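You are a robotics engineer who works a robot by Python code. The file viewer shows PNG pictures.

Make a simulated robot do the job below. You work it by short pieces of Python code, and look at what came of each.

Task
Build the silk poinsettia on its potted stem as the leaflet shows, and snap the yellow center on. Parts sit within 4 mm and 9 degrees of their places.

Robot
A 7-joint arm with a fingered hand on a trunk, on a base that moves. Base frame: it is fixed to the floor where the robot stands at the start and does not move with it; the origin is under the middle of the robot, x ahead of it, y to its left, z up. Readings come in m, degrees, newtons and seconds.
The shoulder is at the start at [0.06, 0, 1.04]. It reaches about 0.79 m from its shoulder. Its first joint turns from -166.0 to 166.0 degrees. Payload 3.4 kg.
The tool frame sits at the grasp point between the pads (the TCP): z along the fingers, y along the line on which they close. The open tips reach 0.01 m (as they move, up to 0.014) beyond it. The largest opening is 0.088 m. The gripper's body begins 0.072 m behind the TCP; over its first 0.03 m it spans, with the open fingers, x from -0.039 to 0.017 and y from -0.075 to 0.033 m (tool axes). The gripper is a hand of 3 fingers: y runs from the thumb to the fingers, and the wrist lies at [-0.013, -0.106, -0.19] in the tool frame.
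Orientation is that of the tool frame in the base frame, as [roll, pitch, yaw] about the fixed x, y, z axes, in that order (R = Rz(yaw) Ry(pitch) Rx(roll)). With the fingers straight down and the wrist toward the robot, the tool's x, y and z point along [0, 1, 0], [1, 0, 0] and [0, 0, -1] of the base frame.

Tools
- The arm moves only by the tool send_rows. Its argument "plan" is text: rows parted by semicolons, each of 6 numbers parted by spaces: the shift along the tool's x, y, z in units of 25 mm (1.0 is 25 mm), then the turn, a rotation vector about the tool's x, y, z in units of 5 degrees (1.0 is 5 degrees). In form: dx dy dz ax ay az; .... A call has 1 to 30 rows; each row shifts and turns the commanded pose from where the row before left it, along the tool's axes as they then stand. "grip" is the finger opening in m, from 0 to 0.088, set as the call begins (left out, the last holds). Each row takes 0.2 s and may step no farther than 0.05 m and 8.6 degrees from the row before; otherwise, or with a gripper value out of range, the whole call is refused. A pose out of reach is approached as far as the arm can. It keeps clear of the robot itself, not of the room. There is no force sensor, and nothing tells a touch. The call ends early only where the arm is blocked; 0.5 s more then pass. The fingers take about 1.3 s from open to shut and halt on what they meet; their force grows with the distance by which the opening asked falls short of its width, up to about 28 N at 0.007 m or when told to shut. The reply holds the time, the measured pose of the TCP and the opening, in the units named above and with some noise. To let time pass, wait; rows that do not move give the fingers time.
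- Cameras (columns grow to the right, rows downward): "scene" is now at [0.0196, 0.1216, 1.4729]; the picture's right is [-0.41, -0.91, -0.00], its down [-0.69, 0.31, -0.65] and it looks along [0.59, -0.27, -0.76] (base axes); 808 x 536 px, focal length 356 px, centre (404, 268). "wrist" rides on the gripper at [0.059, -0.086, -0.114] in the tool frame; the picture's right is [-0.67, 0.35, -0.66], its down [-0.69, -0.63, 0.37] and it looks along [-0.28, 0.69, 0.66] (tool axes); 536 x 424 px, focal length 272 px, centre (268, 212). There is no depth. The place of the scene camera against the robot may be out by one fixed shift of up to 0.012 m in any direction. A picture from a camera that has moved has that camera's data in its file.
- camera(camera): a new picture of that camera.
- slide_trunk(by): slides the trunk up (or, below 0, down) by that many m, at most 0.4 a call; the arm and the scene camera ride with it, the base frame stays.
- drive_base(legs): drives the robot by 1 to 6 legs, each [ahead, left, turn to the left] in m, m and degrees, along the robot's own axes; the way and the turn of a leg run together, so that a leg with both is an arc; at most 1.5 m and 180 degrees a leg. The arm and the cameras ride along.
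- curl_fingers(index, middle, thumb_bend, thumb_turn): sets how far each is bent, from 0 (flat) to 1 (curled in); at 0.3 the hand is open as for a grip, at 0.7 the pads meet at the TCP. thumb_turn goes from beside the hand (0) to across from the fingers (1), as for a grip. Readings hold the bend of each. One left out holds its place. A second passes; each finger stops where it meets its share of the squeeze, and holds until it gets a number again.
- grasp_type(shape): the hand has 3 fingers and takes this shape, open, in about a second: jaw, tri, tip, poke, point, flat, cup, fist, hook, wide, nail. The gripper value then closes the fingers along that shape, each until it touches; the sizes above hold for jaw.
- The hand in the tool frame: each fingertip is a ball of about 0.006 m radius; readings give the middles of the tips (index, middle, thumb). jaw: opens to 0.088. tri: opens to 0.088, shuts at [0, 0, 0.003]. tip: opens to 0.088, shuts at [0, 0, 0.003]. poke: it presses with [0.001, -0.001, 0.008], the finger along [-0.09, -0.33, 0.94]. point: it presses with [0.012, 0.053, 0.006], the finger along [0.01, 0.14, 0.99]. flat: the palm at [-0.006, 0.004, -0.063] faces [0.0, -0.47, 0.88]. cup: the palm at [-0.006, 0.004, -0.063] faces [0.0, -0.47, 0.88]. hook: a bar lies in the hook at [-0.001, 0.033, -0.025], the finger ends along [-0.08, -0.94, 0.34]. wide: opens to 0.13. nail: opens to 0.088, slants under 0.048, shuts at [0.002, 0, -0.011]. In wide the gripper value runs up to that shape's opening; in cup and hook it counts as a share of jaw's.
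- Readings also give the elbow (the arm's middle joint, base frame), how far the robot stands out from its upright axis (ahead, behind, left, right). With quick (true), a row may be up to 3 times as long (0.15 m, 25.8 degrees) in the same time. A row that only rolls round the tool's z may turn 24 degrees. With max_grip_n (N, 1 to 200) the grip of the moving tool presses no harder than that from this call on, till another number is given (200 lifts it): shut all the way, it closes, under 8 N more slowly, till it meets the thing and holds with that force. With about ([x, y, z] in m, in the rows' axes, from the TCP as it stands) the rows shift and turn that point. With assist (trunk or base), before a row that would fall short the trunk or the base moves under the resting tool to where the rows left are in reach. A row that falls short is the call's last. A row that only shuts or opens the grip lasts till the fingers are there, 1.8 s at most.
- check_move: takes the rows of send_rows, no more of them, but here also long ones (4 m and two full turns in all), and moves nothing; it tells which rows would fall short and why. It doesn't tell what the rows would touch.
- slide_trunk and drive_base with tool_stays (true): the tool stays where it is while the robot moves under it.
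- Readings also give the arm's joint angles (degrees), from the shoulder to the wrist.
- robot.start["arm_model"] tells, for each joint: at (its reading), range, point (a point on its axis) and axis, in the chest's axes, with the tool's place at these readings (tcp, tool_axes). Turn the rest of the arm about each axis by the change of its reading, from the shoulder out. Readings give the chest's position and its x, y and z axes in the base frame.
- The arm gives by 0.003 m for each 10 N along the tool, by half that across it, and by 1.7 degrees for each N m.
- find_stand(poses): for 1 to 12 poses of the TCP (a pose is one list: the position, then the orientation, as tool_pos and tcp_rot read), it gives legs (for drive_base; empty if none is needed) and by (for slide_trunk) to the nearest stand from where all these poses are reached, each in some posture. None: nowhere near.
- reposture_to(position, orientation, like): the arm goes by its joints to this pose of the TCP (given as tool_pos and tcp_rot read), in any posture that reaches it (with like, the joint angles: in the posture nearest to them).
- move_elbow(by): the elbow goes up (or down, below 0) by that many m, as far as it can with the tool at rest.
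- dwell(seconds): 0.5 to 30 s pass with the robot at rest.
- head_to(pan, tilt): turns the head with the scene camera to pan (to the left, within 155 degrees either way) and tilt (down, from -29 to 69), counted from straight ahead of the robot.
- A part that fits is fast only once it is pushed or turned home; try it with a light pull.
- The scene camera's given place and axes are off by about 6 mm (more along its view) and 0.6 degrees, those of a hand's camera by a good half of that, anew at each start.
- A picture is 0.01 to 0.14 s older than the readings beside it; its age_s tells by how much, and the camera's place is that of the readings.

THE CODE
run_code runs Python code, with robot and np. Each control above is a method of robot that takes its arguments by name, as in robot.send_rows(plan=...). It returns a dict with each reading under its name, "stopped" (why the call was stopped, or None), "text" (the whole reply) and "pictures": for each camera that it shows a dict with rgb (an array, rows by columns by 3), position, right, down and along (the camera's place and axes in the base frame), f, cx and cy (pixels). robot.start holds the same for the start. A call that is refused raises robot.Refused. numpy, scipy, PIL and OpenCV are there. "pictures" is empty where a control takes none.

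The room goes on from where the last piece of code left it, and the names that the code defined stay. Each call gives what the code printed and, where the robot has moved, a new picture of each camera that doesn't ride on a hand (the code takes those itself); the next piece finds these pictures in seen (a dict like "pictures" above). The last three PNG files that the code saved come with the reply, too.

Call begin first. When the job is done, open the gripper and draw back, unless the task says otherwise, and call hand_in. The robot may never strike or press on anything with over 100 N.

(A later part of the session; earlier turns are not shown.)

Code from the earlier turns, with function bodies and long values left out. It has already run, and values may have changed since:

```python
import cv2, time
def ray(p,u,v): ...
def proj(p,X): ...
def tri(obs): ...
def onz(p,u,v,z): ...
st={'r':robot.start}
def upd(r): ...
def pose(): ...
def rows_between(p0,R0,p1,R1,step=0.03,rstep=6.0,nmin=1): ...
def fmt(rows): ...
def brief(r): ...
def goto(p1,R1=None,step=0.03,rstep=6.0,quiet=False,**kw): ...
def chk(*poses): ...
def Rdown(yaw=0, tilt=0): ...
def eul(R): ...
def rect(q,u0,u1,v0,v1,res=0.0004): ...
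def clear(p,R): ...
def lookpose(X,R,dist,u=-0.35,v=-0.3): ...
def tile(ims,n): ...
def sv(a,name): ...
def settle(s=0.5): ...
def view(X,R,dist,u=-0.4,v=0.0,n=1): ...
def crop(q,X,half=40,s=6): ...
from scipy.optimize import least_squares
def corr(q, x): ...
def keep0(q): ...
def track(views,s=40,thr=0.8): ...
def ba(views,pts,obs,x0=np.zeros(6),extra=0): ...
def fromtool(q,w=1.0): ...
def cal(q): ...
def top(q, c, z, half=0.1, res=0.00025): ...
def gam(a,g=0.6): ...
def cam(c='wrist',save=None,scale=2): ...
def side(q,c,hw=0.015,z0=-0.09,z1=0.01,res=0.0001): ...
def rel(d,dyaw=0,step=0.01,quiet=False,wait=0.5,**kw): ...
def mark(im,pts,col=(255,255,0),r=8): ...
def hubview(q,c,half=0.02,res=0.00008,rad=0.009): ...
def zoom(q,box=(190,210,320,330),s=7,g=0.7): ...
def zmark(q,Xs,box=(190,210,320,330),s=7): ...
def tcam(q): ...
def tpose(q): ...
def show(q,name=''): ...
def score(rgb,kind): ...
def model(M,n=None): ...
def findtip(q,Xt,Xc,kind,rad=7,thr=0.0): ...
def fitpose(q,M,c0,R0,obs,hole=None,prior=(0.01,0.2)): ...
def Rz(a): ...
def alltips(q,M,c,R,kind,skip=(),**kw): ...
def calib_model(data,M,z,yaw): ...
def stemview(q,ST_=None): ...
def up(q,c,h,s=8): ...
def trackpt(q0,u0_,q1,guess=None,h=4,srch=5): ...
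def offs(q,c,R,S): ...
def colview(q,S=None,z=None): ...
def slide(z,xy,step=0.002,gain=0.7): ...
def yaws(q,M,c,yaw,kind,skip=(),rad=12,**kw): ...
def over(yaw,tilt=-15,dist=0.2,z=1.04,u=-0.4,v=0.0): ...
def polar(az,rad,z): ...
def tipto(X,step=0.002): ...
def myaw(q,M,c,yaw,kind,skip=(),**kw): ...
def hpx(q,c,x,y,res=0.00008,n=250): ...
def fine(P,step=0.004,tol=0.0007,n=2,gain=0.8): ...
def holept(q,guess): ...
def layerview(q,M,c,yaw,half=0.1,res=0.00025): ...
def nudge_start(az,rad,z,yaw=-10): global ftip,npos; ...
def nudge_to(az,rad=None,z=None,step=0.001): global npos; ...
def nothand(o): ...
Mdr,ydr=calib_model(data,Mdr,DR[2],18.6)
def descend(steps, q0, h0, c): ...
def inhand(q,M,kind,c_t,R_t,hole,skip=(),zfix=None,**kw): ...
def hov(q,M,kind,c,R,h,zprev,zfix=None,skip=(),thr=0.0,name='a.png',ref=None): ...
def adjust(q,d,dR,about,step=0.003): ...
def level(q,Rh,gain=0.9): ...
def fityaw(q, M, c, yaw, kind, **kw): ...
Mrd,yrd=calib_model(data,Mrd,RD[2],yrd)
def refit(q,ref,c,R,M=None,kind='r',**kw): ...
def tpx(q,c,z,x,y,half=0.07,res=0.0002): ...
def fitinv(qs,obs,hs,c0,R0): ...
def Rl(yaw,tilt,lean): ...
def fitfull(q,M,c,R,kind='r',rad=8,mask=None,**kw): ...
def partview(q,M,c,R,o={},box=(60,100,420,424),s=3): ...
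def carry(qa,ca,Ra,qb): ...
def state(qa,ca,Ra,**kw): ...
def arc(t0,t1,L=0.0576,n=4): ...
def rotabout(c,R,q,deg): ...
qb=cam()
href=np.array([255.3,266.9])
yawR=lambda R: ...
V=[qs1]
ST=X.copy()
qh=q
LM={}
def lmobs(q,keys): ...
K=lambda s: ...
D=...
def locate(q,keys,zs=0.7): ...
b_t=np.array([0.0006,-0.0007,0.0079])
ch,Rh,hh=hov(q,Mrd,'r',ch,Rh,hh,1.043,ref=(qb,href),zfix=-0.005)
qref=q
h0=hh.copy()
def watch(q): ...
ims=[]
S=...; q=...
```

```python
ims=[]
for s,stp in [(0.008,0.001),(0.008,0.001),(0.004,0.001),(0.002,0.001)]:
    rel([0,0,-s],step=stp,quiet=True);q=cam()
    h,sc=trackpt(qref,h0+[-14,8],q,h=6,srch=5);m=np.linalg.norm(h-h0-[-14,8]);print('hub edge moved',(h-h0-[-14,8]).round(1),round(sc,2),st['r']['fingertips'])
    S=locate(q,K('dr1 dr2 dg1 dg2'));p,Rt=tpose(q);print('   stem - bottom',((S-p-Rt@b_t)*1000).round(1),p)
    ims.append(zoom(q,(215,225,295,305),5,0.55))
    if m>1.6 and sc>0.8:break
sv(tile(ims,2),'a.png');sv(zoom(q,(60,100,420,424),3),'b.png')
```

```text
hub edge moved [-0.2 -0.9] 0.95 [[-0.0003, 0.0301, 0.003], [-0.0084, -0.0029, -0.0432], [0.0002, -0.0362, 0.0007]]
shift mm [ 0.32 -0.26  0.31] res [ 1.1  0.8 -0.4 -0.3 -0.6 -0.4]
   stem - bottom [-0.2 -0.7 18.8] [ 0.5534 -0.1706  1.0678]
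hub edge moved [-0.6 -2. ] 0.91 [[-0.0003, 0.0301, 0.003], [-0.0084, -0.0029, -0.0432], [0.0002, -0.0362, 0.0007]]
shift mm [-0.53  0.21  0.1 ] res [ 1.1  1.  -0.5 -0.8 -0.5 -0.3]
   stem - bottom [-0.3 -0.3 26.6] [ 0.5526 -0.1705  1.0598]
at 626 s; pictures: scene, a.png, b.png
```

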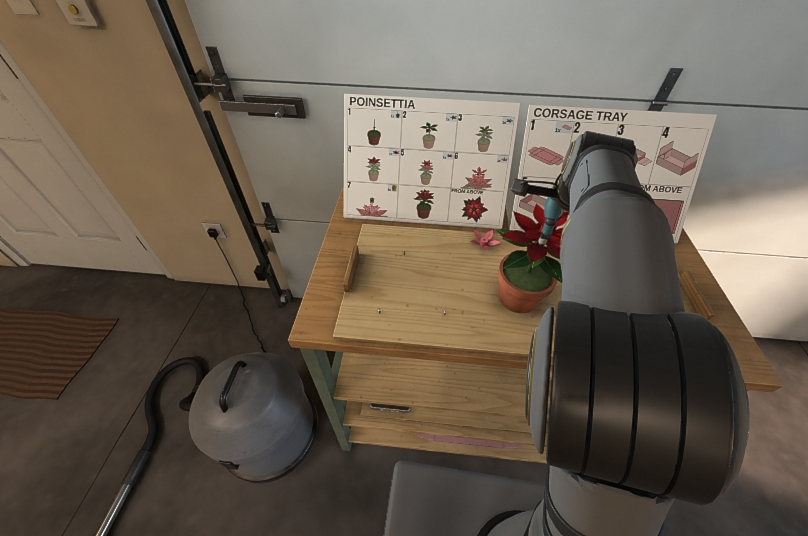

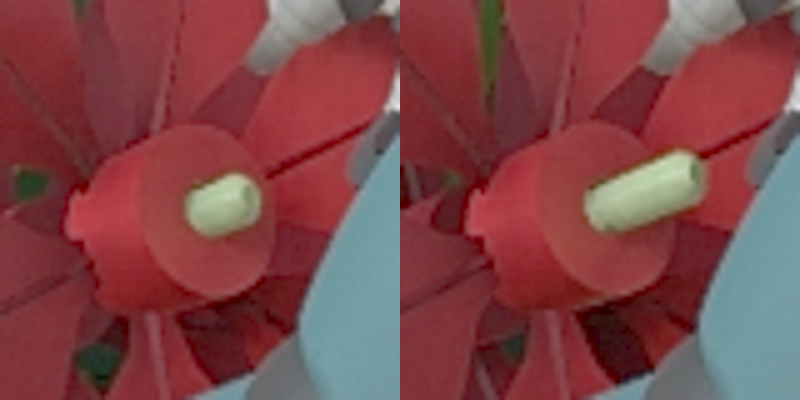

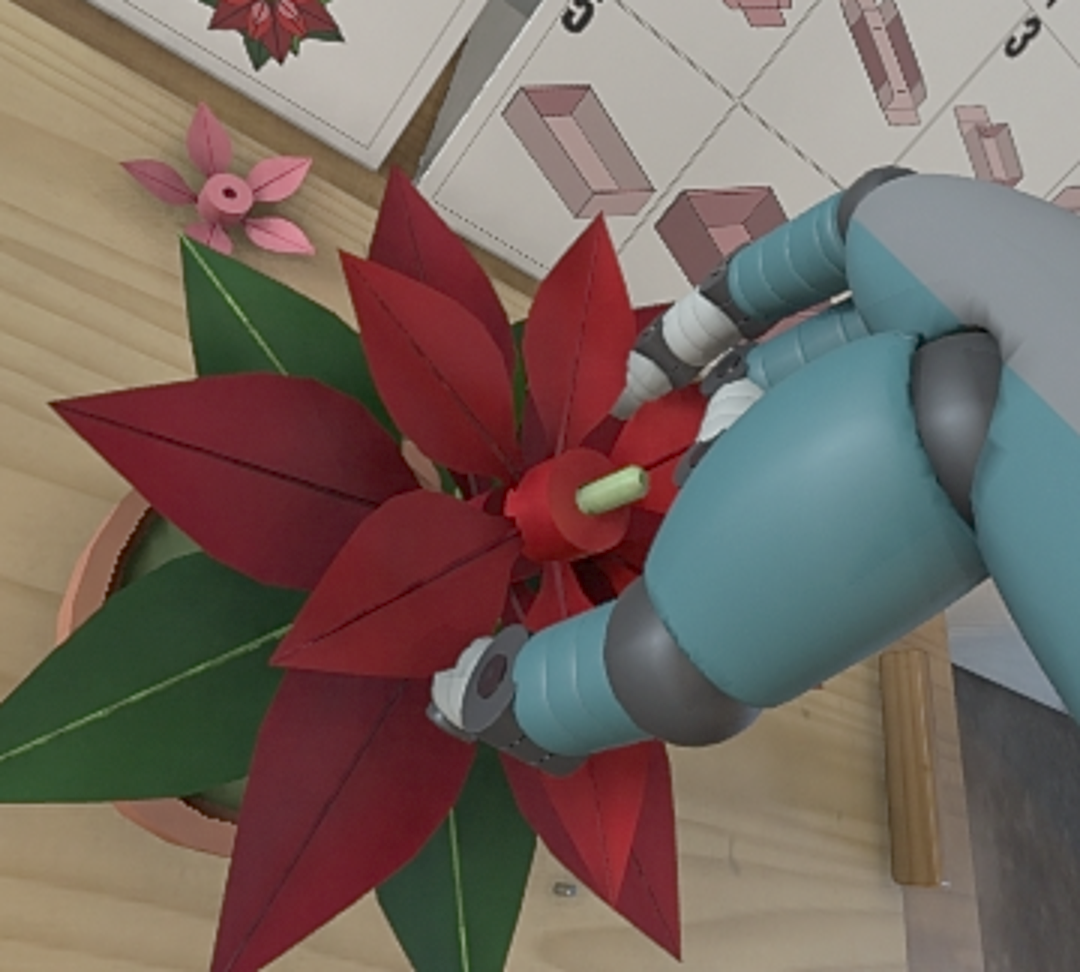

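```python
rel([-0.0003,-0.0002,-0.0065],step=0.001);qa=cam();S=locate(qa,K('dr0 dr1 dg1'));p,Rt=tpose(qa);print('   stem - bottom',((S-p-Rt@b_t)*1000).round(1),p)
r=upd(robot.send_rows(plan='0 0 0 0 0 0',grip=0.068));r=settle(0.8);brief(r);print(r['fingertips'])
qb2=cam()
sv(tile([zoom(qa,(60,100,380,424),2),zoom(qb2,(60,100,380,424),2)],2),'a.png')
```

```text
t 627.7 pos [0.5525, -0.1704, 1.054] rot [-179.5, -1.3, 74.2] grip 0.052 J [-61.5, 16.9, -73.2, 100.3, 18.1, 38.9, 0.0] stopped None
shift mm [0.05 0.56 0.83] res [-0.2  1.4  0.4  0.  -0.5 -1.2]
   stem - bottom [ 0.5  0.  33.4] [ 0.5524 -0.1705  1.0537]
t 629.7 pos [0.5525, -0.1704, 1.054] rot [-179.5, -1.3, 74.2] grip 0.0661 J [-61.5, 16.9, -73.2, 100.3, 18.1, 38.9, 0.1] stopped None
[[0.0005, 0.0402, 0.0027], [-0.0085, -0.0021, -0.0405], [0.0002, -0.0411, 0.0022]]
at 630 s; pictures: scene, a.png
```

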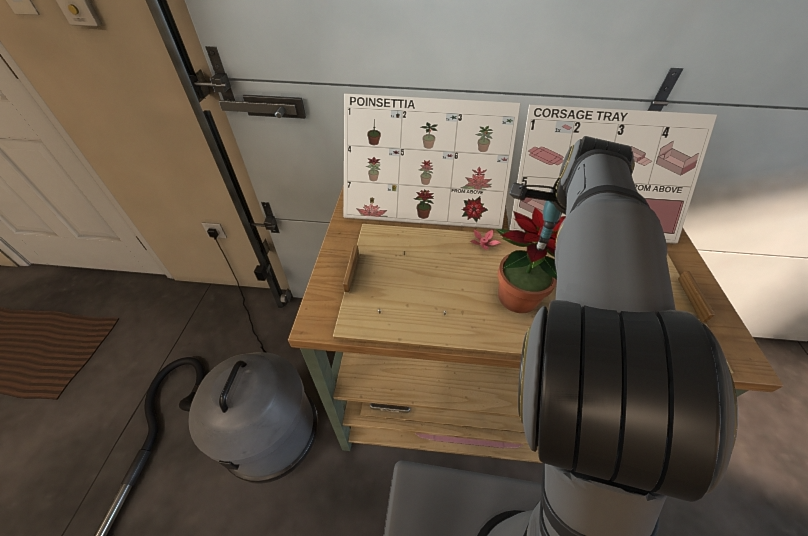

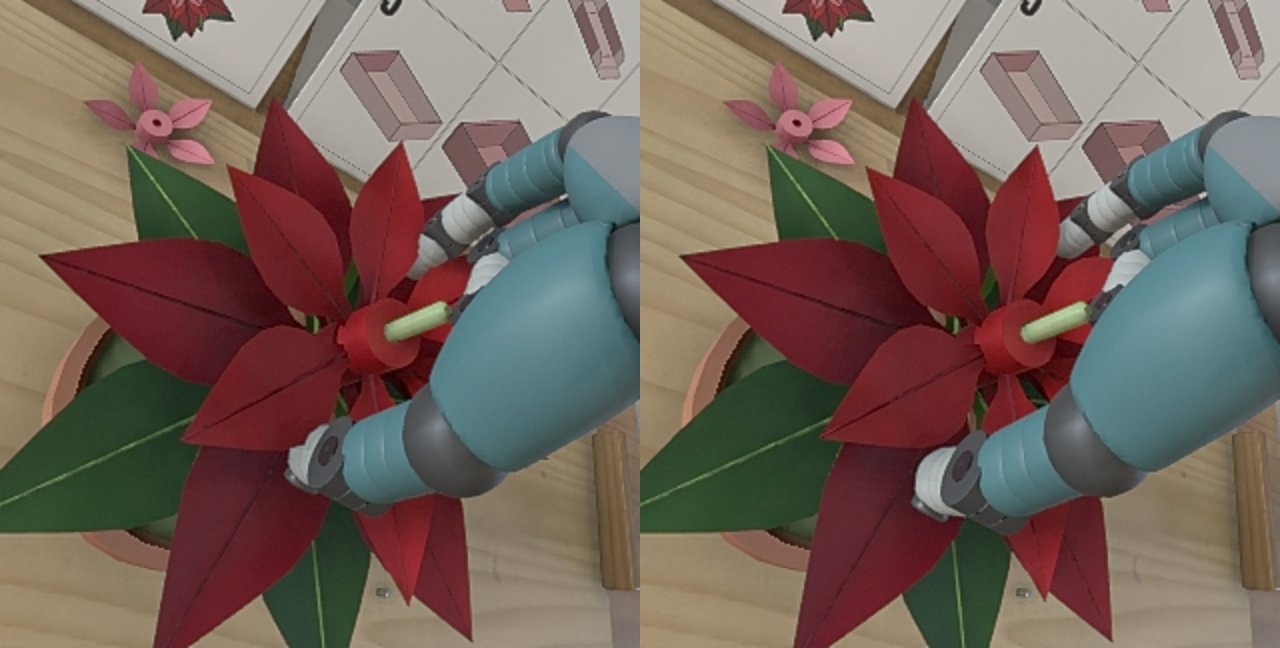

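```python
rel([0,0,0.02],step=0.003,quiet=True,wait=0)
rel([0,0,0.06],step=0.008)
goto([ST[0]-0.02,ST[1]-0.05,1.16],Rdown(-16,0),step=0.012,rstep=2);settle()
q=cam();show(q)
S=locate(q,K('dr0 dr1 dr2 dr3 dg1 dg2 dg3 dr5'))
crd=np.array([S[0],S[1],1.056]);yrd,crd=fityaw(q,Mrd,crd,13.5,'r')
ydr,_=fityaw(q,Mdr,np.array([S[0],S[1],1.043]),39.5,'r')
im,rt=side(q,S,0.02,-0.07,0.01,0.0001)
sv(tile([layerview(q,Mrd,crd,13.5),mark(gam(im,0.7),[(200,100),(200,330)])],2),'a.png')
```

```text
t 634.1 pos [0.551, -0.1716, 1.1328] rot [-179.5, -1.3, 74.2] grip 0.0661 J [-61.7, 14.9, -75.6, 86.9, 14.2, 52.9, 2.8] stopped None
t 635.5 pos [0.5322, -0.2191, 1.1613] rot [179.9, -0.3, 74.2] grip 0.0661 J [-62.5, 9.8, -80.4, 85.4, 11.1, 55.8, -1.9] stopped None
 fused [ 0.5325 -0.2193  1.1605] [179.8894  -0.2333  74.1568] read [ 0.5322 -0.2188  1.1612] cam-read mm [ 0.6566 -0.9693 -1.4114]
shift mm [-0.24 -0.62 -0.42] res [-0.  -0.3 -0.1 -0.5  0.3  0.5 -0.1  0.3]
yaw 13.5 centre off [0.6 0.1] tips [0, 1, 2, 3, 4, 5] res [-0.4 -0.1  0.  -0.4  0.2 -0.6  0.4  0.1  0.   0.9 -0.3  0.3]
yaw 39.5 centre off [-0.2  0.3] tips [2, 3, 4, 5] res [ 0.2 -0.3  0.1  0.1 -0.2  0.  -0.   0.1]
at 636 s; pictures: scene, a.png
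```

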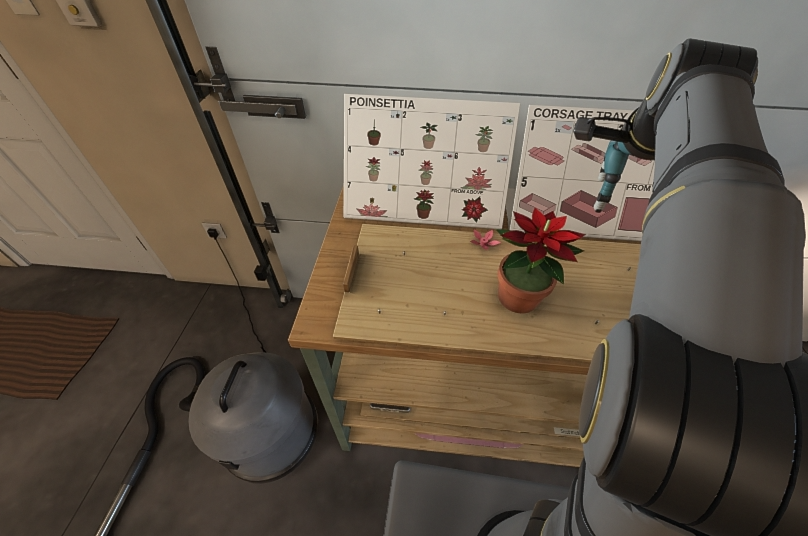

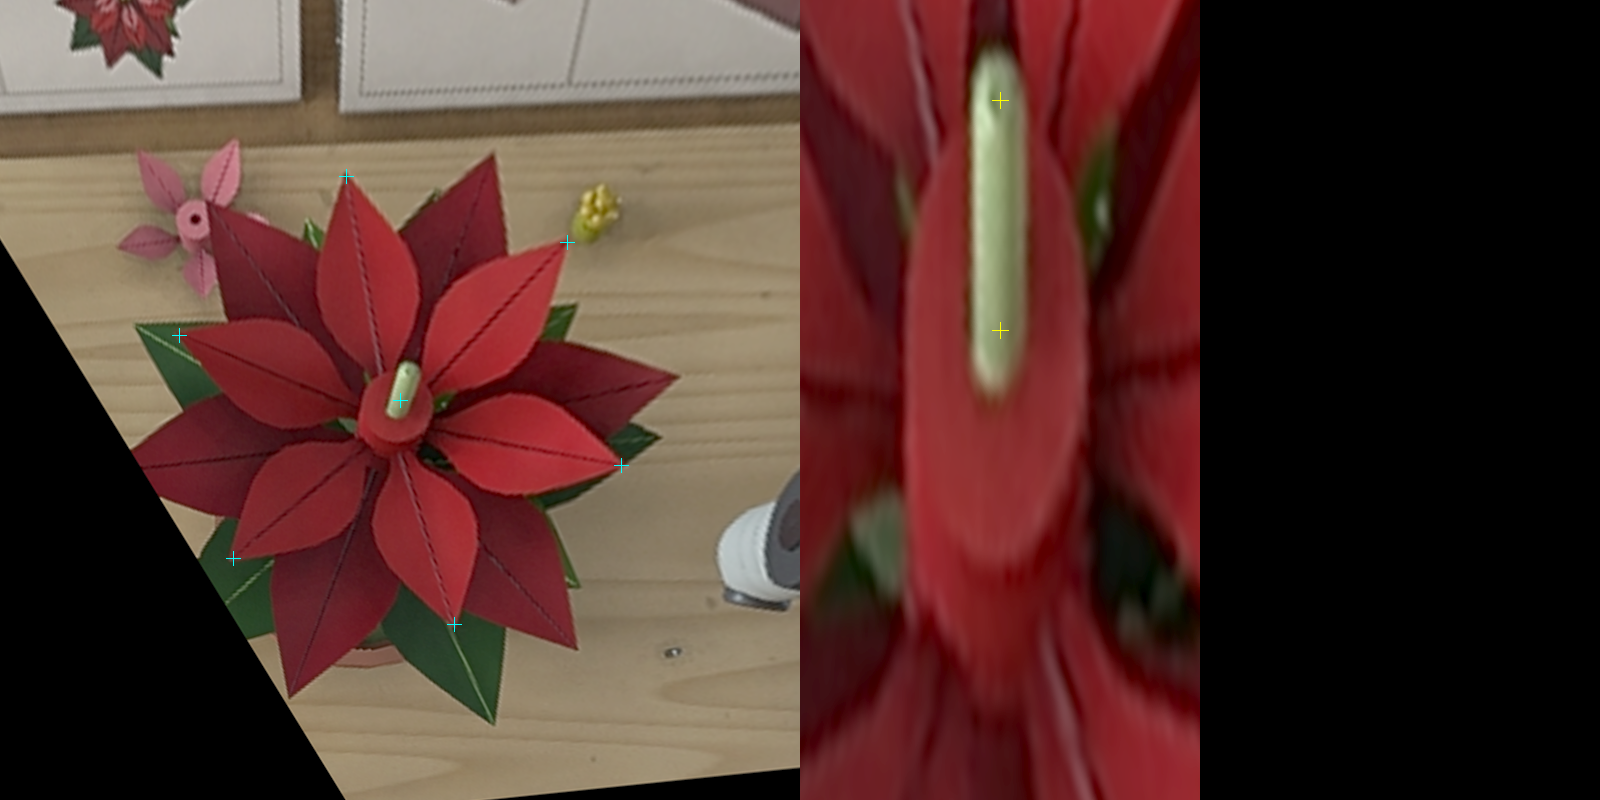

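```python
qtopR=q
pk=[(qq,) for qq in (qh,V[3],qa)]
r=upd(robot.drive_base(legs=[[0.03,0.16,0]]));brief(r)
Pk=np.array([0.7085,-0.097,0.872])
Rg=Rdown(-54,0)
P1=lookpose(Pk,Rg,0.27,-0.3,0.1);print(P1)
chk(([0.66,-0.03,1.16],Rg),([Pk[0],Pk[1],1.1],Rg),([Pk[0],Pk[1],0.865],Rg))
print(st['r']['text'])
```

```text
t 637.8 pos [0.5636, -0.0557, 1.1607] rot [179.9, -0.2, 74.4] grip 0.0661 J [-62.5, 9.8, -80.4, 85.4, 11.1, 55.8, -1.8] stopped None
[ 0.6631 -0.0699  0.9889]
would fall short: row 4 (row 4: the arm is stretched; short by 0.026 m and 0.0 degrees; another posture of the arm reaches the last pose; with assist the robot looks for a place from which the rows are in reach)
fingertips at the last pose, as now bent (base frame): [[0.732, -0.131, 0.862], [0.7, -0.101, 0.905], [0.684, -0.065, 0.863]]
time_s: 637.8
tool_pos: [0.5636, -0.0557, 1.1607]
tcp_rot: [179.9, -0.2, 74.4]
grip_width: 0.0661
shape: tip
bend: [0.39, 0.93, 0.39, 1.0]
fingertips: [[0.0005, 0.0402, 0.0027], [-0.0085, -0.0021, -0.0405], [0.0002, -0.0411, 0.0022]]
joint angles: [-62.5, 9.8, -80.4, 85.4, 11.1, 55.8, -1.8]
elbow: [0.162, 0.0449, 1.3038]
trunk travel left (down, up): [-0.518, 0.072]
robot x, y, heading: [0.0486, 0.0156, 0.2]
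stands out: [0.565, 0.259, 0.273, 0.272]
chest position: [0.0472, 0.0157, 1.045]
chest axes: [[1.0, 0.0019, 0.0003], [-0.0019, 1.0, -0.0008], [-0.0003, 0.0008, 1.0]]
head pan, tilt: [8.0, 48.0]
at 638 s; pictures: scene
```

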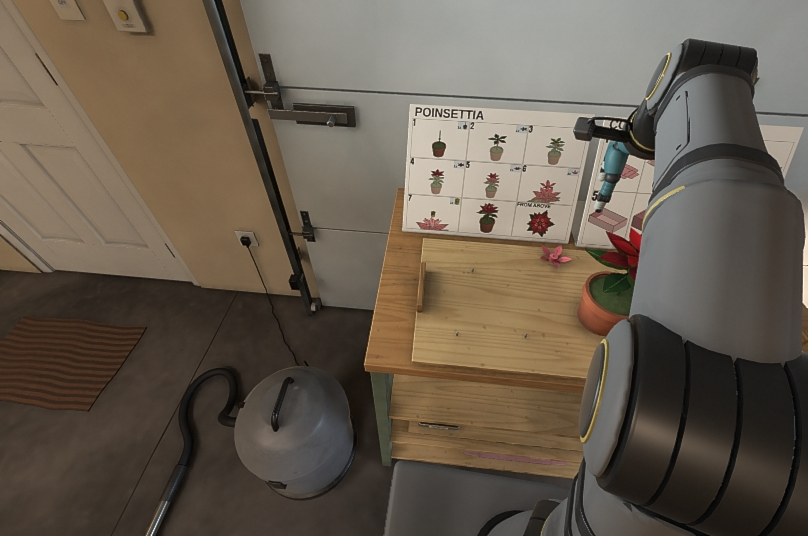

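```python
r=upd(robot.drive_base(legs=[[0.05,0.0,0]]));brief(r);print(r['text'][-330:])
chk(([0.66,-0.04,1.14],Rg),([0.675,-0.05,1.0],Rg),([Pk[0],Pk[1],0.95],Rg),([Pk[0],Pk[1],0.865],Rg))
chk(([Pk[0],Pk[1],1.12],Rg),([ST[0],ST[1],1.12],Rdown(-43.5)),([ST[0],ST[1],1.06],Rdown(-43.5)))
```

```text
t 638.8 pos [0.6128, -0.0568, 1.1609] rot [179.8, -0.2, 74.4] grip 0.0661 J [-62.5, 9.8, -80.4, 85.4, 11.1, 55.8, -1.8] stopped None
1.1, 55.8, -1.8]
elbow: [0.2127, 0.0448, 1.301]
trunk travel left (down, up): [-0.518, 0.072]
robot x, y, heading: [0.098, 0.0186, 0.2]
stands out: [0.564, 0.261, 0.273, 0.272]
chest position: [0.0981, 0.0152, 1.0439]
chest axes: [[1.0, 0.0019, 0.0012], [-0.0019, 1.0, -0.0005], [-0.0012, 0.0005, 1.0]]
head pan, tilt: [8.0, 48.0]
every row is in reach
fingertips at the last pose, as now bent (base frame): [[0.733, -0.13, 0.861], [0.701, -0.1, 0.904], [0.685, -0.064, 0.863]]
every row is in reach
fingertips at the last pose, as now bent (base frame): [[0.583, -0.198, 1.057], [0.546, -0.174, 1.1], [0.524, -0.142, 1.058]]
at 639 s; pictures: scene
```

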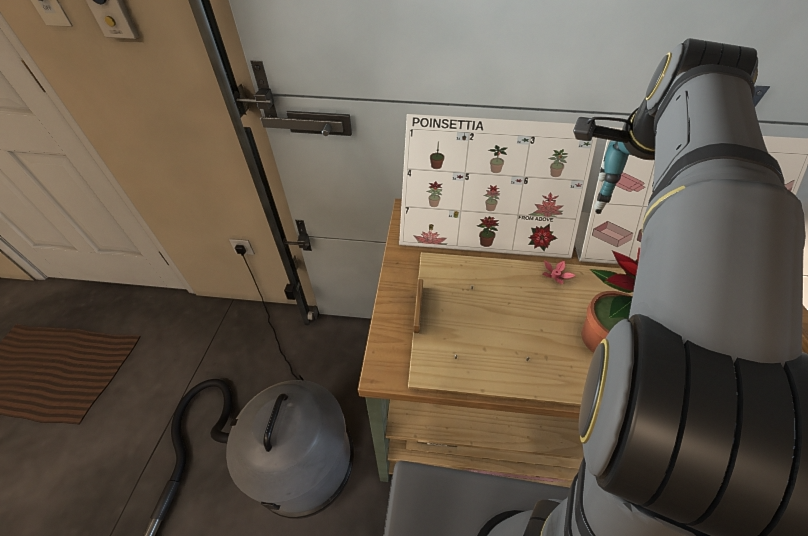

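```python
goto([0.68,-0.04,1.14],Rg,step=0.015,rstep=2.5);settle()
goto([0.68,-0.05,1.03],Rg,step=0.01,rstep=2.5);settle()
P0=cam();show(P0)
goto([0.685,-0.075,0.96],Rg,step=0.008,rstep=2.5);settle()
P1=cam();show(P1);print(st['r']['elbow'])
sv(zoom(P1,(0,0,536,424),2,0.9),'a.png')
```

```text
t 642.5 pos [0.6821, -0.0407, 1.1396] rot [-179.9, 0.0, 36.0] grip 0.0661 J [-39.4, 42.5, -74.6, 57.9, 20.5, 73.8, 36.6] stopped None
t 646.4 pos [0.6799, -0.0491, 1.031] rot [-179.9, 0.0, 36.0] grip 0.0661 J [-47.7, 45.4, -74.1, 80.7, 22.1, 54.2, 37.2] stopped None
 fused [ 0.6793 -0.0485  1.0312] [-179.9172    0.0307   35.9971] read [ 0.6798 -0.0492  1.0311] cam-read mm [-1.0072  1.4038  0.1541]
t 649.4 pos [0.683, -0.0758, 0.9607] rot [-179.9, 0.0, 36.0] grip 0.0661 J [-42.3, 49.5, -67.5, 86.1, 25.4, 43.3, 35.5] stopped None
 fused [ 0.6833 -0.0757  0.9599] [-179.9236   -0.0064   36.0439] read [ 0.6831 -0.0759  0.9607] cam-read mm [ 0.4949  0.4714 -1.5043]
[0.3348, 0.1299, 1.2059]
at 650 s; pictures: scene, a.png
```

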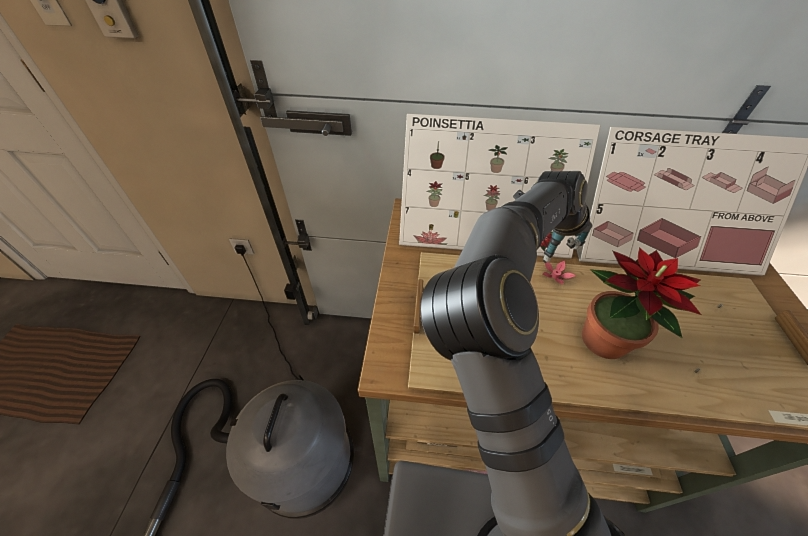

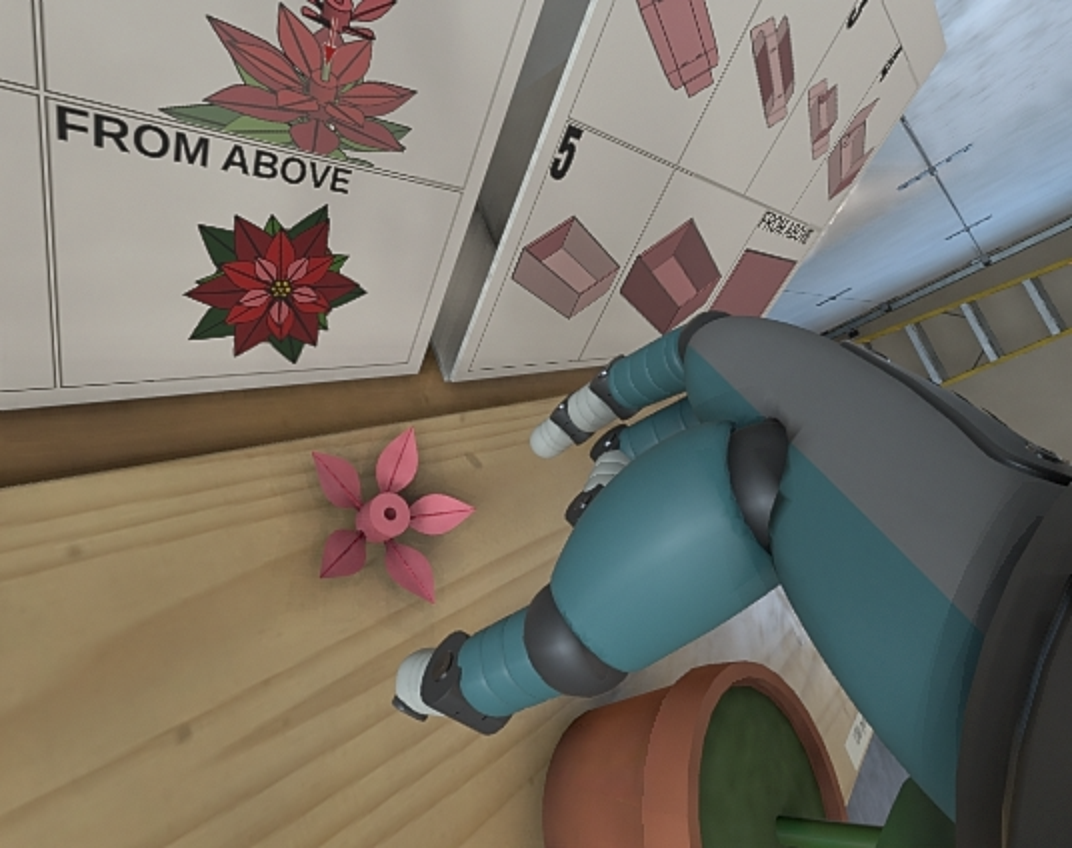

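```python
cp=onz(P1,195,257.3,0.873);print(cp)
goto([cp[0]-0.003,cp[1]-0.01,0.915],Rg,step=0.006,rstep=2);settle()
P2=cam();show(P2)
ims=[]
for q in (P0,P1,P2):
    u=proj(q,cp);b=(int(u[0])-60,int(u[1])-60,int(u[0])+70,int(u[1])+70);print(b)
    ims.append(zoom(q,b,5,0.8))
sv(tile(ims[1:],2),'a.png');sv(ims[0],'b.png')
```

```text
[ 0.7082 -0.0972  0.873 ]
t 652.4 pos [0.7058, -0.1081, 0.9135] rot [-179.9, 0.1, 36.0] grip 0.0661 J [-32.3, 55.7, -60.8, 80.6, 28.7, 39.1, 33.7] stopped None
 fused [ 0.7062 -0.1068  0.914 ] [-179.9214   -0.0151   36.044 ] read [ 0.706  -0.1079  0.9135] cam-read mm [0.318  2.1989 0.9709]
(123, 205, 253, 335)
(134, 197, 264, 327)
(137, 224, 267, 354)
at 653 s; pictures: scene, a.png, b.png
```

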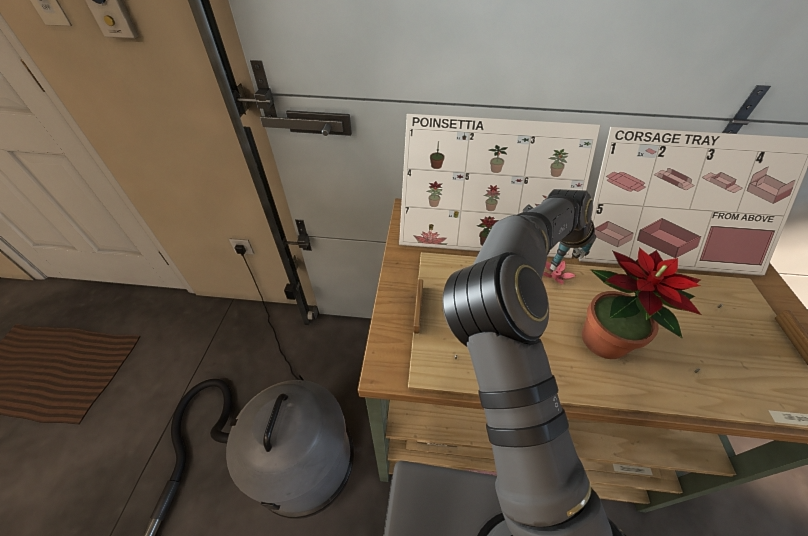

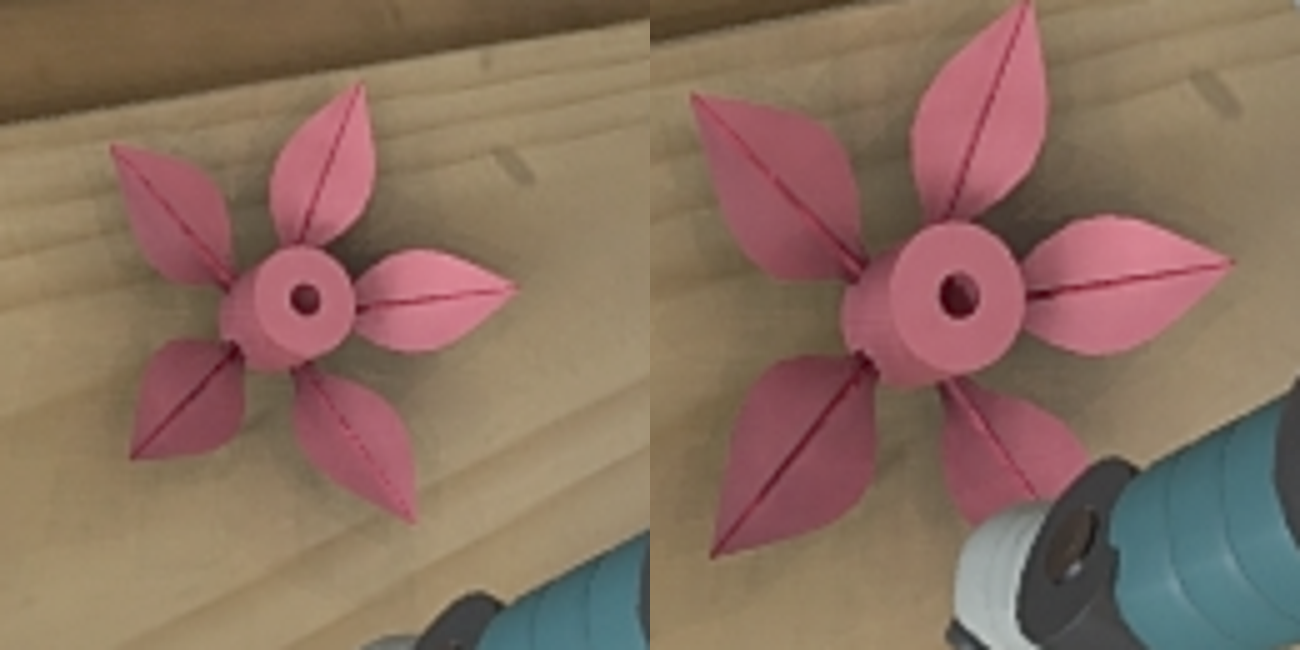

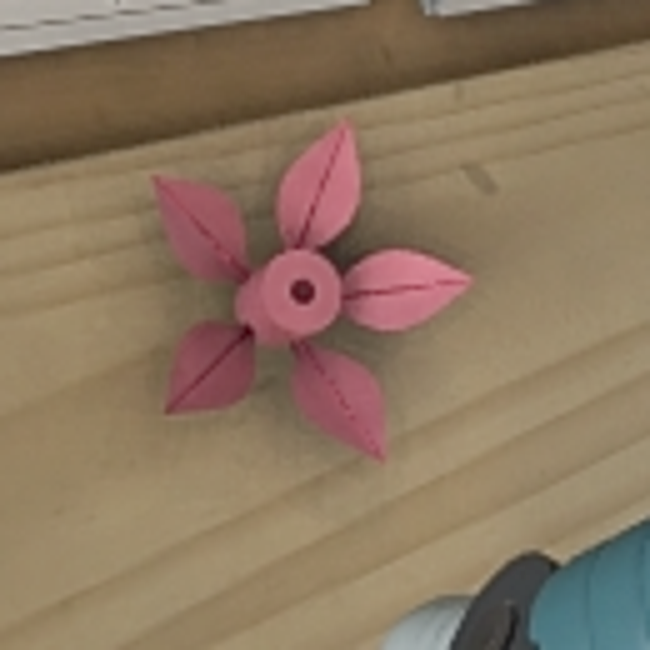

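```python
def px(b,pts,ox=0,s=5): return [np.array([b[0]+(x-ox)/s,b[1]+y/s]) for x,y in pts]
b0,b1,b2=(123,205),(134,197),(137,224)
# order: az 36,108,180,252,324
d0=px(b0,[(302,291),(152,176),(164,414),(385,463),(474,281),(347,118)])
d1=px(b1,[(305,299),(110,144),(130,461),(416,524),(521,288),(361,81)])
d2=px(b2,[(959,294),(691,93),(711,558),(0,0),(1237,262),(1028,-4)],650)
data=[(P0,d0[0],dict(enumerate(d0[1:]))),(P1,d1[0],dict(enumerate(d1[1:]))),(P2,d2[0],{k:u for k,u in enumerate(d2[1:]) if k!=2})]
for z in (0.872,0.873,0.874):
    Mpk,ypk=calib_model(data,dict(n=5,r=0.037,dz=0.008),z,36)
    print([onz(q,*h,z).round(4) for q,h,o in data])
Mpk,ypk=calib_model(data,dict(n=5,r=0.037,dz=0.008),0.8735,36)
cp=onz(P2,*d2[0],0.8735)
# plan view on the petal cone
def coneview(q,c,M,zb=-0.009,rb=0.009,half=0.045,res=0.0001):
    a=np.arange(-half,half,res)+res/2
    Yg,Xg=np.meshgrid(-a,-a);rr=np.hypot(Xg,Yg)
    Z=np.where(rr<rb,0,zb+(rr-rb)*(M['dz']-zb)/(M['r']-rb))
    m=proj(q,np.stack([c[0]+Xg,c[1]+Yg,c[2]+Z],-1)).astype(np.float32)
    return gam(cv2.remap(q['rgb'],m[...,0]-.5,m[...,1]-.5,cv2.INTER_CUBIC),0.8)
im=coneview(P1,onz(P1,*d1[0],0.8735),Mpk)
for az in (ypk+36+72*k for k in range(5)):
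    cv2.circle(im,(int(450-150*np.sin(np.radians(az))),int(450-150*np.cos(np.radians(az)))),60,(0,255,255),1)
sv(im,'a.png')
```

```text
model [ 0.0402  0.005  42.1808] rms 0.24914781321883664
[array([ 0.7105, -0.0979,  0.872 ]), array([ 0.7088, -0.0979,  0.872 ]), array([ 0.7093, -0.0989,  0.872 ])]
model [ 0.04    0.0049 42.1813] rms 0.22621363108811213
[array([ 0.7104, -0.0974,  0.873 ]), array([ 0.7086, -0.0973,  0.873 ]), array([ 0.7092, -0.0983,  0.873 ])]
model [ 0.0398  0.0049 42.1818] rms 0.20847780812012365
[array([ 0.7103, -0.0969,  0.874 ]), array([ 0.7085, -0.0967,  0.874 ]), array([ 0.7092, -0.0977,  0.874 ])]
model [ 0.0399  0.0049 42.1815] rms 0.21659395246690202
at 653 s; pictures: a.png
```

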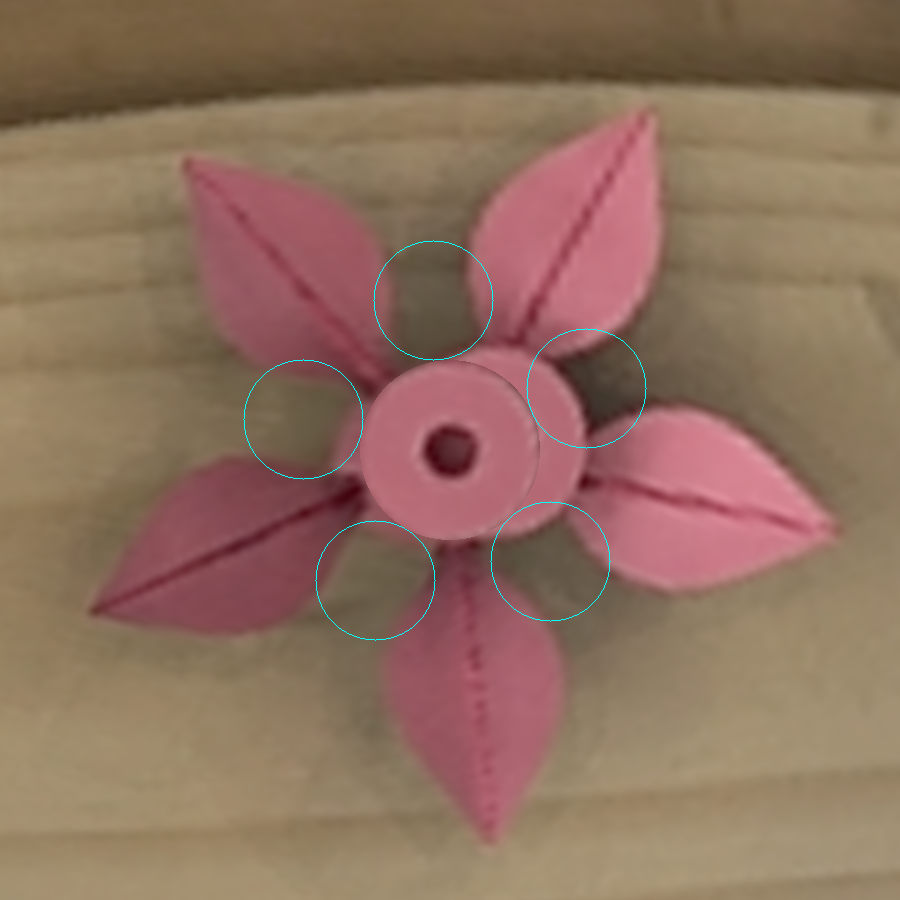

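```python
cp=np.array([0.7090,-0.0978,0.8735])
def segd(X,a,b):
    t=np.clip((X-a)@(b-a)/((b-a)@(b-a)),0,1);return np.linalg.norm(X-a-t*(b-a))
for yw,off in [(ypk-90,0.0077),(ypk-126,-0.0077)]:
    R=Rdown(yw);T=cp-R@[off,0,0];T[2]=0.870
    a=T+R@[-0.011,-0.02,-0.087];w=T+R@[-0.013,-0.106,-0.19];e=np.array([0.36,0.1,1.17])
    print(yw,T,w,sorted([(round(segd(v[0],a,w),3),round(segd(v[0],w,e),3),k) for k,v in LM.items()])[:3])
    chk((T+[0,0,0.04],R),(T,R))
am=robot.start['arm_model'];print(am)
r=upd(robot.head_to(pan=-22,tilt=42));s=cam('scene');u=proj(s,np.array([0.62,-0.08,1.02]));print(u)
sv(zoom(s,(int(u[0])-130,int(u[1])-110,int(u[0])+130,int(u[1])+110),4,0.8),'a.png')
```

```text
-47.81845836594477 [ 0.7033 -0.103   0.87  ] [ 0.6225 -0.0332  1.06  ] [(np.float64(0.062), np.float64(0.084), ('dg', 1)), (np.float64(0.075), np.float64(0.09), ('dr', 0)), (np.float64(0.091), np.float64(0.12), ('lg', 0))]
every row is in reach
fingertips at the last pose, as now bent (base frame): [[0.731, -0.132, 0.868], [0.696, -0.105, 0.911], [0.676, -0.072, 0.868]]
-83.81845836594476 [ 0.7167 -0.097   0.87  ] [0.6923 0.007  1.06  ] [(np.float64(0.114), np.float64(0.141), ('dg', 1)), (np.float64(0.124), np.float64(0.147), ('dr', 0)), (np.float64(0.129), np.float64(0.175), ('lg', 0))]
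every row is in reach
fingertips at the last pose, as now bent (base frame): [[0.721, -0.136, 0.868], [0.709, -0.094, 0.91], [0.713, -0.056, 0.868]]
{'at': [7.93, -12.77, -59.77, 98.49, 23.95, 74.64, -72.18], 'range': [[-164.0, 164.0], [-84.0, 118.0], [-147.0, 147.0], [2.0, 147.0], [-164.0, 164.0], [-115.0, 115.0], [-172.0, 172.0]], 'point': [[0.0608, -0.0001, -0.1532], [0.0609, -0.0001, 0.0003], [0.0439, 0.0023, 0.0765], [0.0167, -0.0238, 0.2581], [0.0505, -0.1187, 0.2883], [0.1339, -0.3126, 0.281], [0.176, -0.3126, 0.225]], 'axis': [[-0.0009, 0.0001, -1.0], [0.138, 0.9904, 0.0], [-0.2181, 0.0304, 0.9755], [0.9043, 0.3823, 0.1903], [0.3953, -0.9179, -0.0345], [0.7609, 0.3062, 0.5721], [0.6009, 0.0002, -0.7993]], 'slides': [False, False, False, False, False, False, False], 'tcp': [0.2396, -0.2999, 0.0911], 'tool_axes': [[-0.0003, 1.0, 0.0001], [1.0, 0.0003, -0.0011], [-0.0011, 0.0001, -1.0]]}
[413.387  263.2267]
at 654 s; pictures: scene, a.png
```

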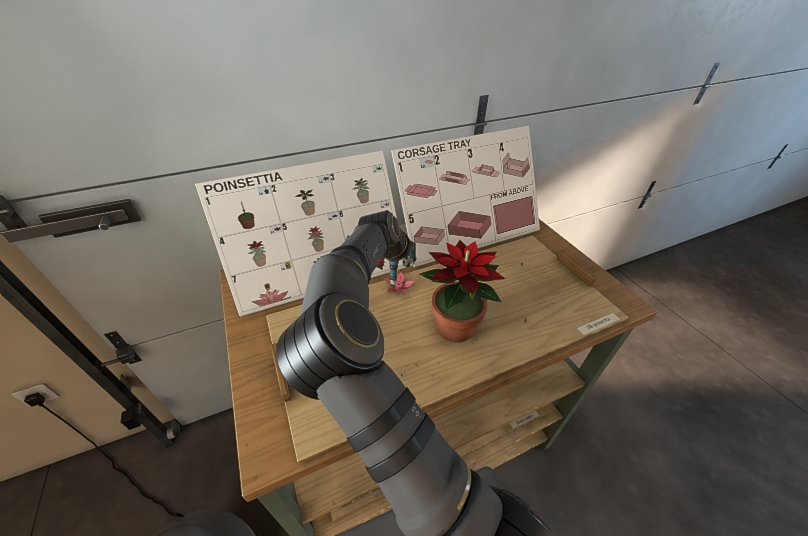

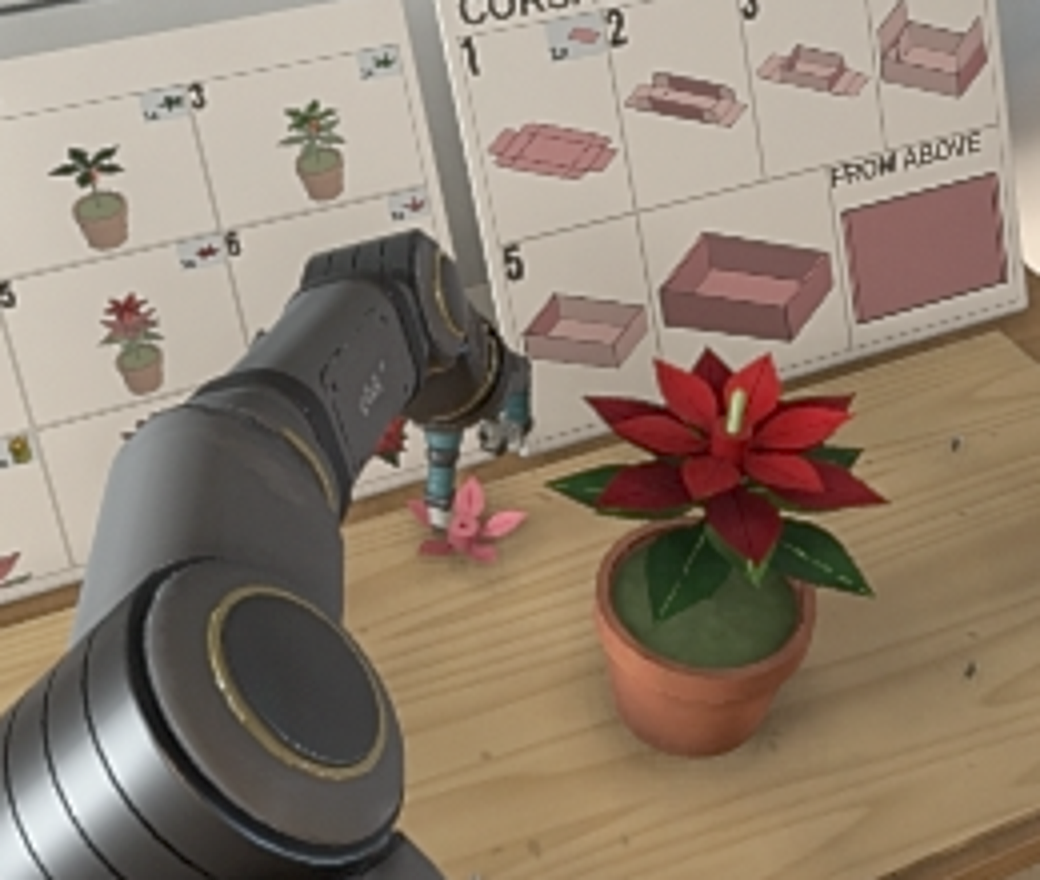

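```python
Rg=Rdown(ypk-90);T=cp-Rg@[0.0077,0,0]
goto([T[0],T[1],0.914],Rg,step=0.003,rstep=1.5,grip=0.06);settle()
q=cam();p,Rt=tpose(q)
rel([T[0]-p[0],T[1]-p[1],0.893-p[2]],step=0.004)
q=cam();show(q);p,Rt=tpose(q);print(st['r']['fingertips'])
y1,c1=fityaw(q,Mpk,cp,ypk,'r');print('hub in tool',Rt.T@(c1-p)*1000)
sv(partview(q,Mpk,c1,Rz(y1),box=(140,160,340,380),s=4),'a.png')
s=cam('scene');sv(zoom(s,(int(u[0])-130,int(u[1])-110,int(u[0])+130,int(u[1])+110),3,0.8),'b.png')
```

```text
t 655.6 pos [0.7039, -0.1021, 0.9138] rot [179.8, 0.2, 42.2] grip 0.0602 J [-32.4, 51.6, -58.0, 84.6, 28.5, 34.3, 26.6] stopped None
t 658.2 pos [0.7035, -0.1039, 0.8943] rot [179.8, 0.2, 42.2] grip 0.0605 J [-31.9, 54.5, -57.6, 85.2, 32.3, 32.1, 24.7] stopped None
 fused [ 0.7038 -0.1033  0.8938] [179.8537   0.1324  42.2315] read [ 0.7035 -0.1039  0.8943] cam-read mm [ 0.5709  1.105  -1.0095]
[[0.0001, 0.0359, 0.0024], [-0.0085, -0.0021, -0.0405], [0.0003, -0.0368, 0.003]]
yaw 42.1 centre off [0.7 0.5] tips [0, 1, 4] res [ 0.   0.2 -0.3  0.2  0.2 -0.6]
hub in tool [ 8.5259 -0.5321 20.2743]
at 658 s; pictures: scene, a.png, b.png
```

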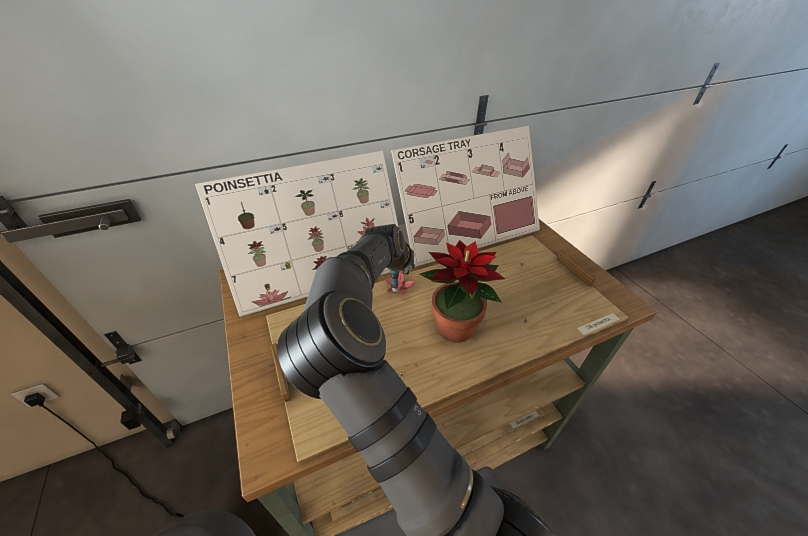

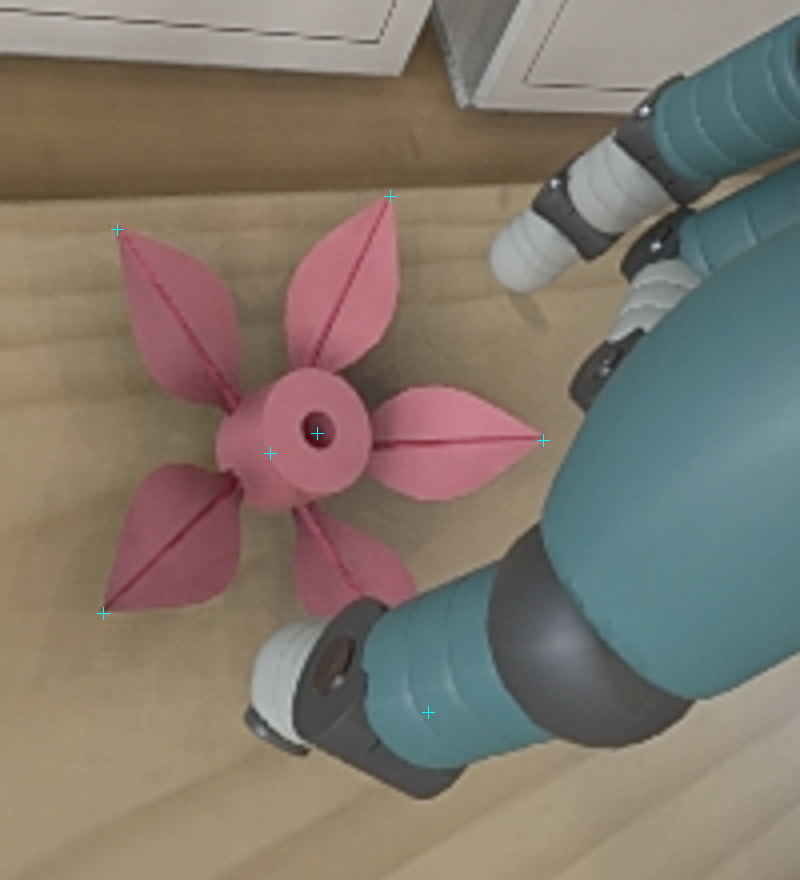

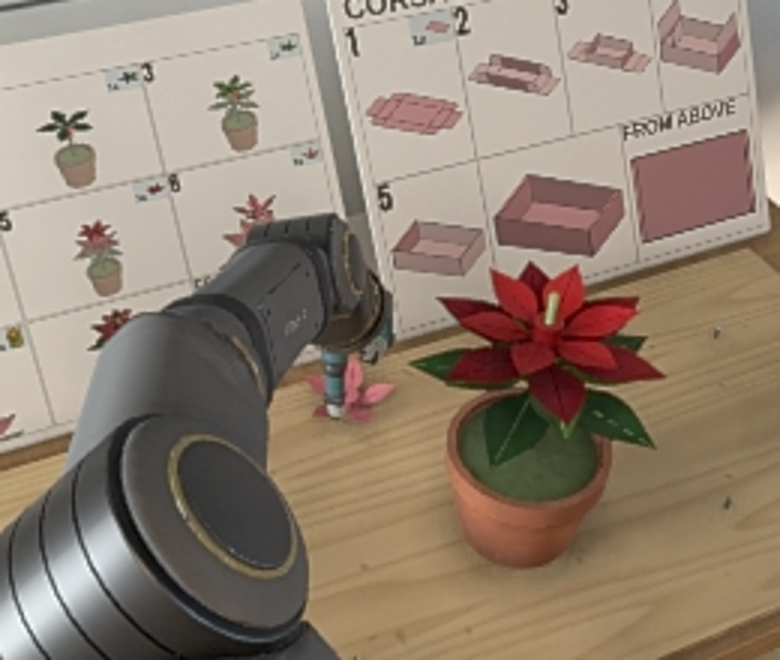

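```python
rel([0.0002,0.0003,-0.018],step=0.004)
q=cam();p,Rt=tpose(q);y1,c1=fityaw(q,Mpk,c1,y1,'r');t=Rt.T@(c1-p);print('hub in tool',t*1000)
d=Rt@(t-[0.008,-0.0008,-0.0032]);print(d);assert abs(d[2])<0.008
rel(d,step=0.002)
qa=cam();show(qa);p,Rt=tpose(qa);y1,c1=fityaw(qa,Mpk,c1,y1,'r');t=Rt.T@(c1-p);print('hub in tool',t*1000)
r=upd(robot.send_rows(plan='0 0 0 0 0 0',grip=0.0,max_grip_n=2));r=settle(1.0);brief(r);print(r['fingertips'])
r=settle(1.0);print(r['fingertips'])
qb=cam()
sv(tile([partview(qq,Mpk,c1,Rz(y1),box=(170,170,340,380),s=4) for qq in (qa,qb)],2),'a.png')
```

```text
t 660.2 pos [0.7027, -0.1051, 0.8747] rot [179.8, 0.2, 42.2] grip 0.0605 J [-31.2, 56.0, -56.1, 85.6, 33.0, 30.0, 24.9] stopped None
yaw 42.3 centre off [-0.4 -0.8] tips [0, 1, 4] res [ 0.1  0.2 -0.3  0.2  0.1 -0.3]
hub in tool [ 8.6786 -0.2655  2.0289]
[ 0.0009  0.     -0.0052]
t 661.7 pos [0.7053, -0.1056, 0.8697] rot [179.8, 0.2, 42.2] grip 0.0605 J [-30.8, 56.6, -55.6, 85.4, 33.2, 29.4, 25.0] stopped None
 fused [ 0.7054 -0.1046  0.8697] [179.8877   0.1336  42.2455] read [ 0.7053 -0.1056  0.8697] cam-read mm [0.2271 2.007  0.0925]
yaw 42.3 centre off [ 1.3 -0. ] tips [0, 1, 4] res [ 0.2  0.2 -0.5  0.3  0.2 -0.6]
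hub in tool [ 8.2451 -1.2362 -3.7754]
t 664.2 pos [0.7053, -0.1056, 0.8697] rot [179.8, 0.2, 42.2] grip 0.0263 J [-30.9, 56.6, -55.6, 85.4, 33.2, 29.4, 25.0] stopped None
[[-0.0001, 0.0144, 0.0025], [-0.0073, -0.0025, -0.0433], [0.0002, -0.0203, 0.0017]]
[[-0.0001, 0.0144, 0.0025], [-0.0073, -0.0025, -0.0433], [0.0002, -0.0203, 0.0017]]
at 665 s; pictures: scene, a.png
```

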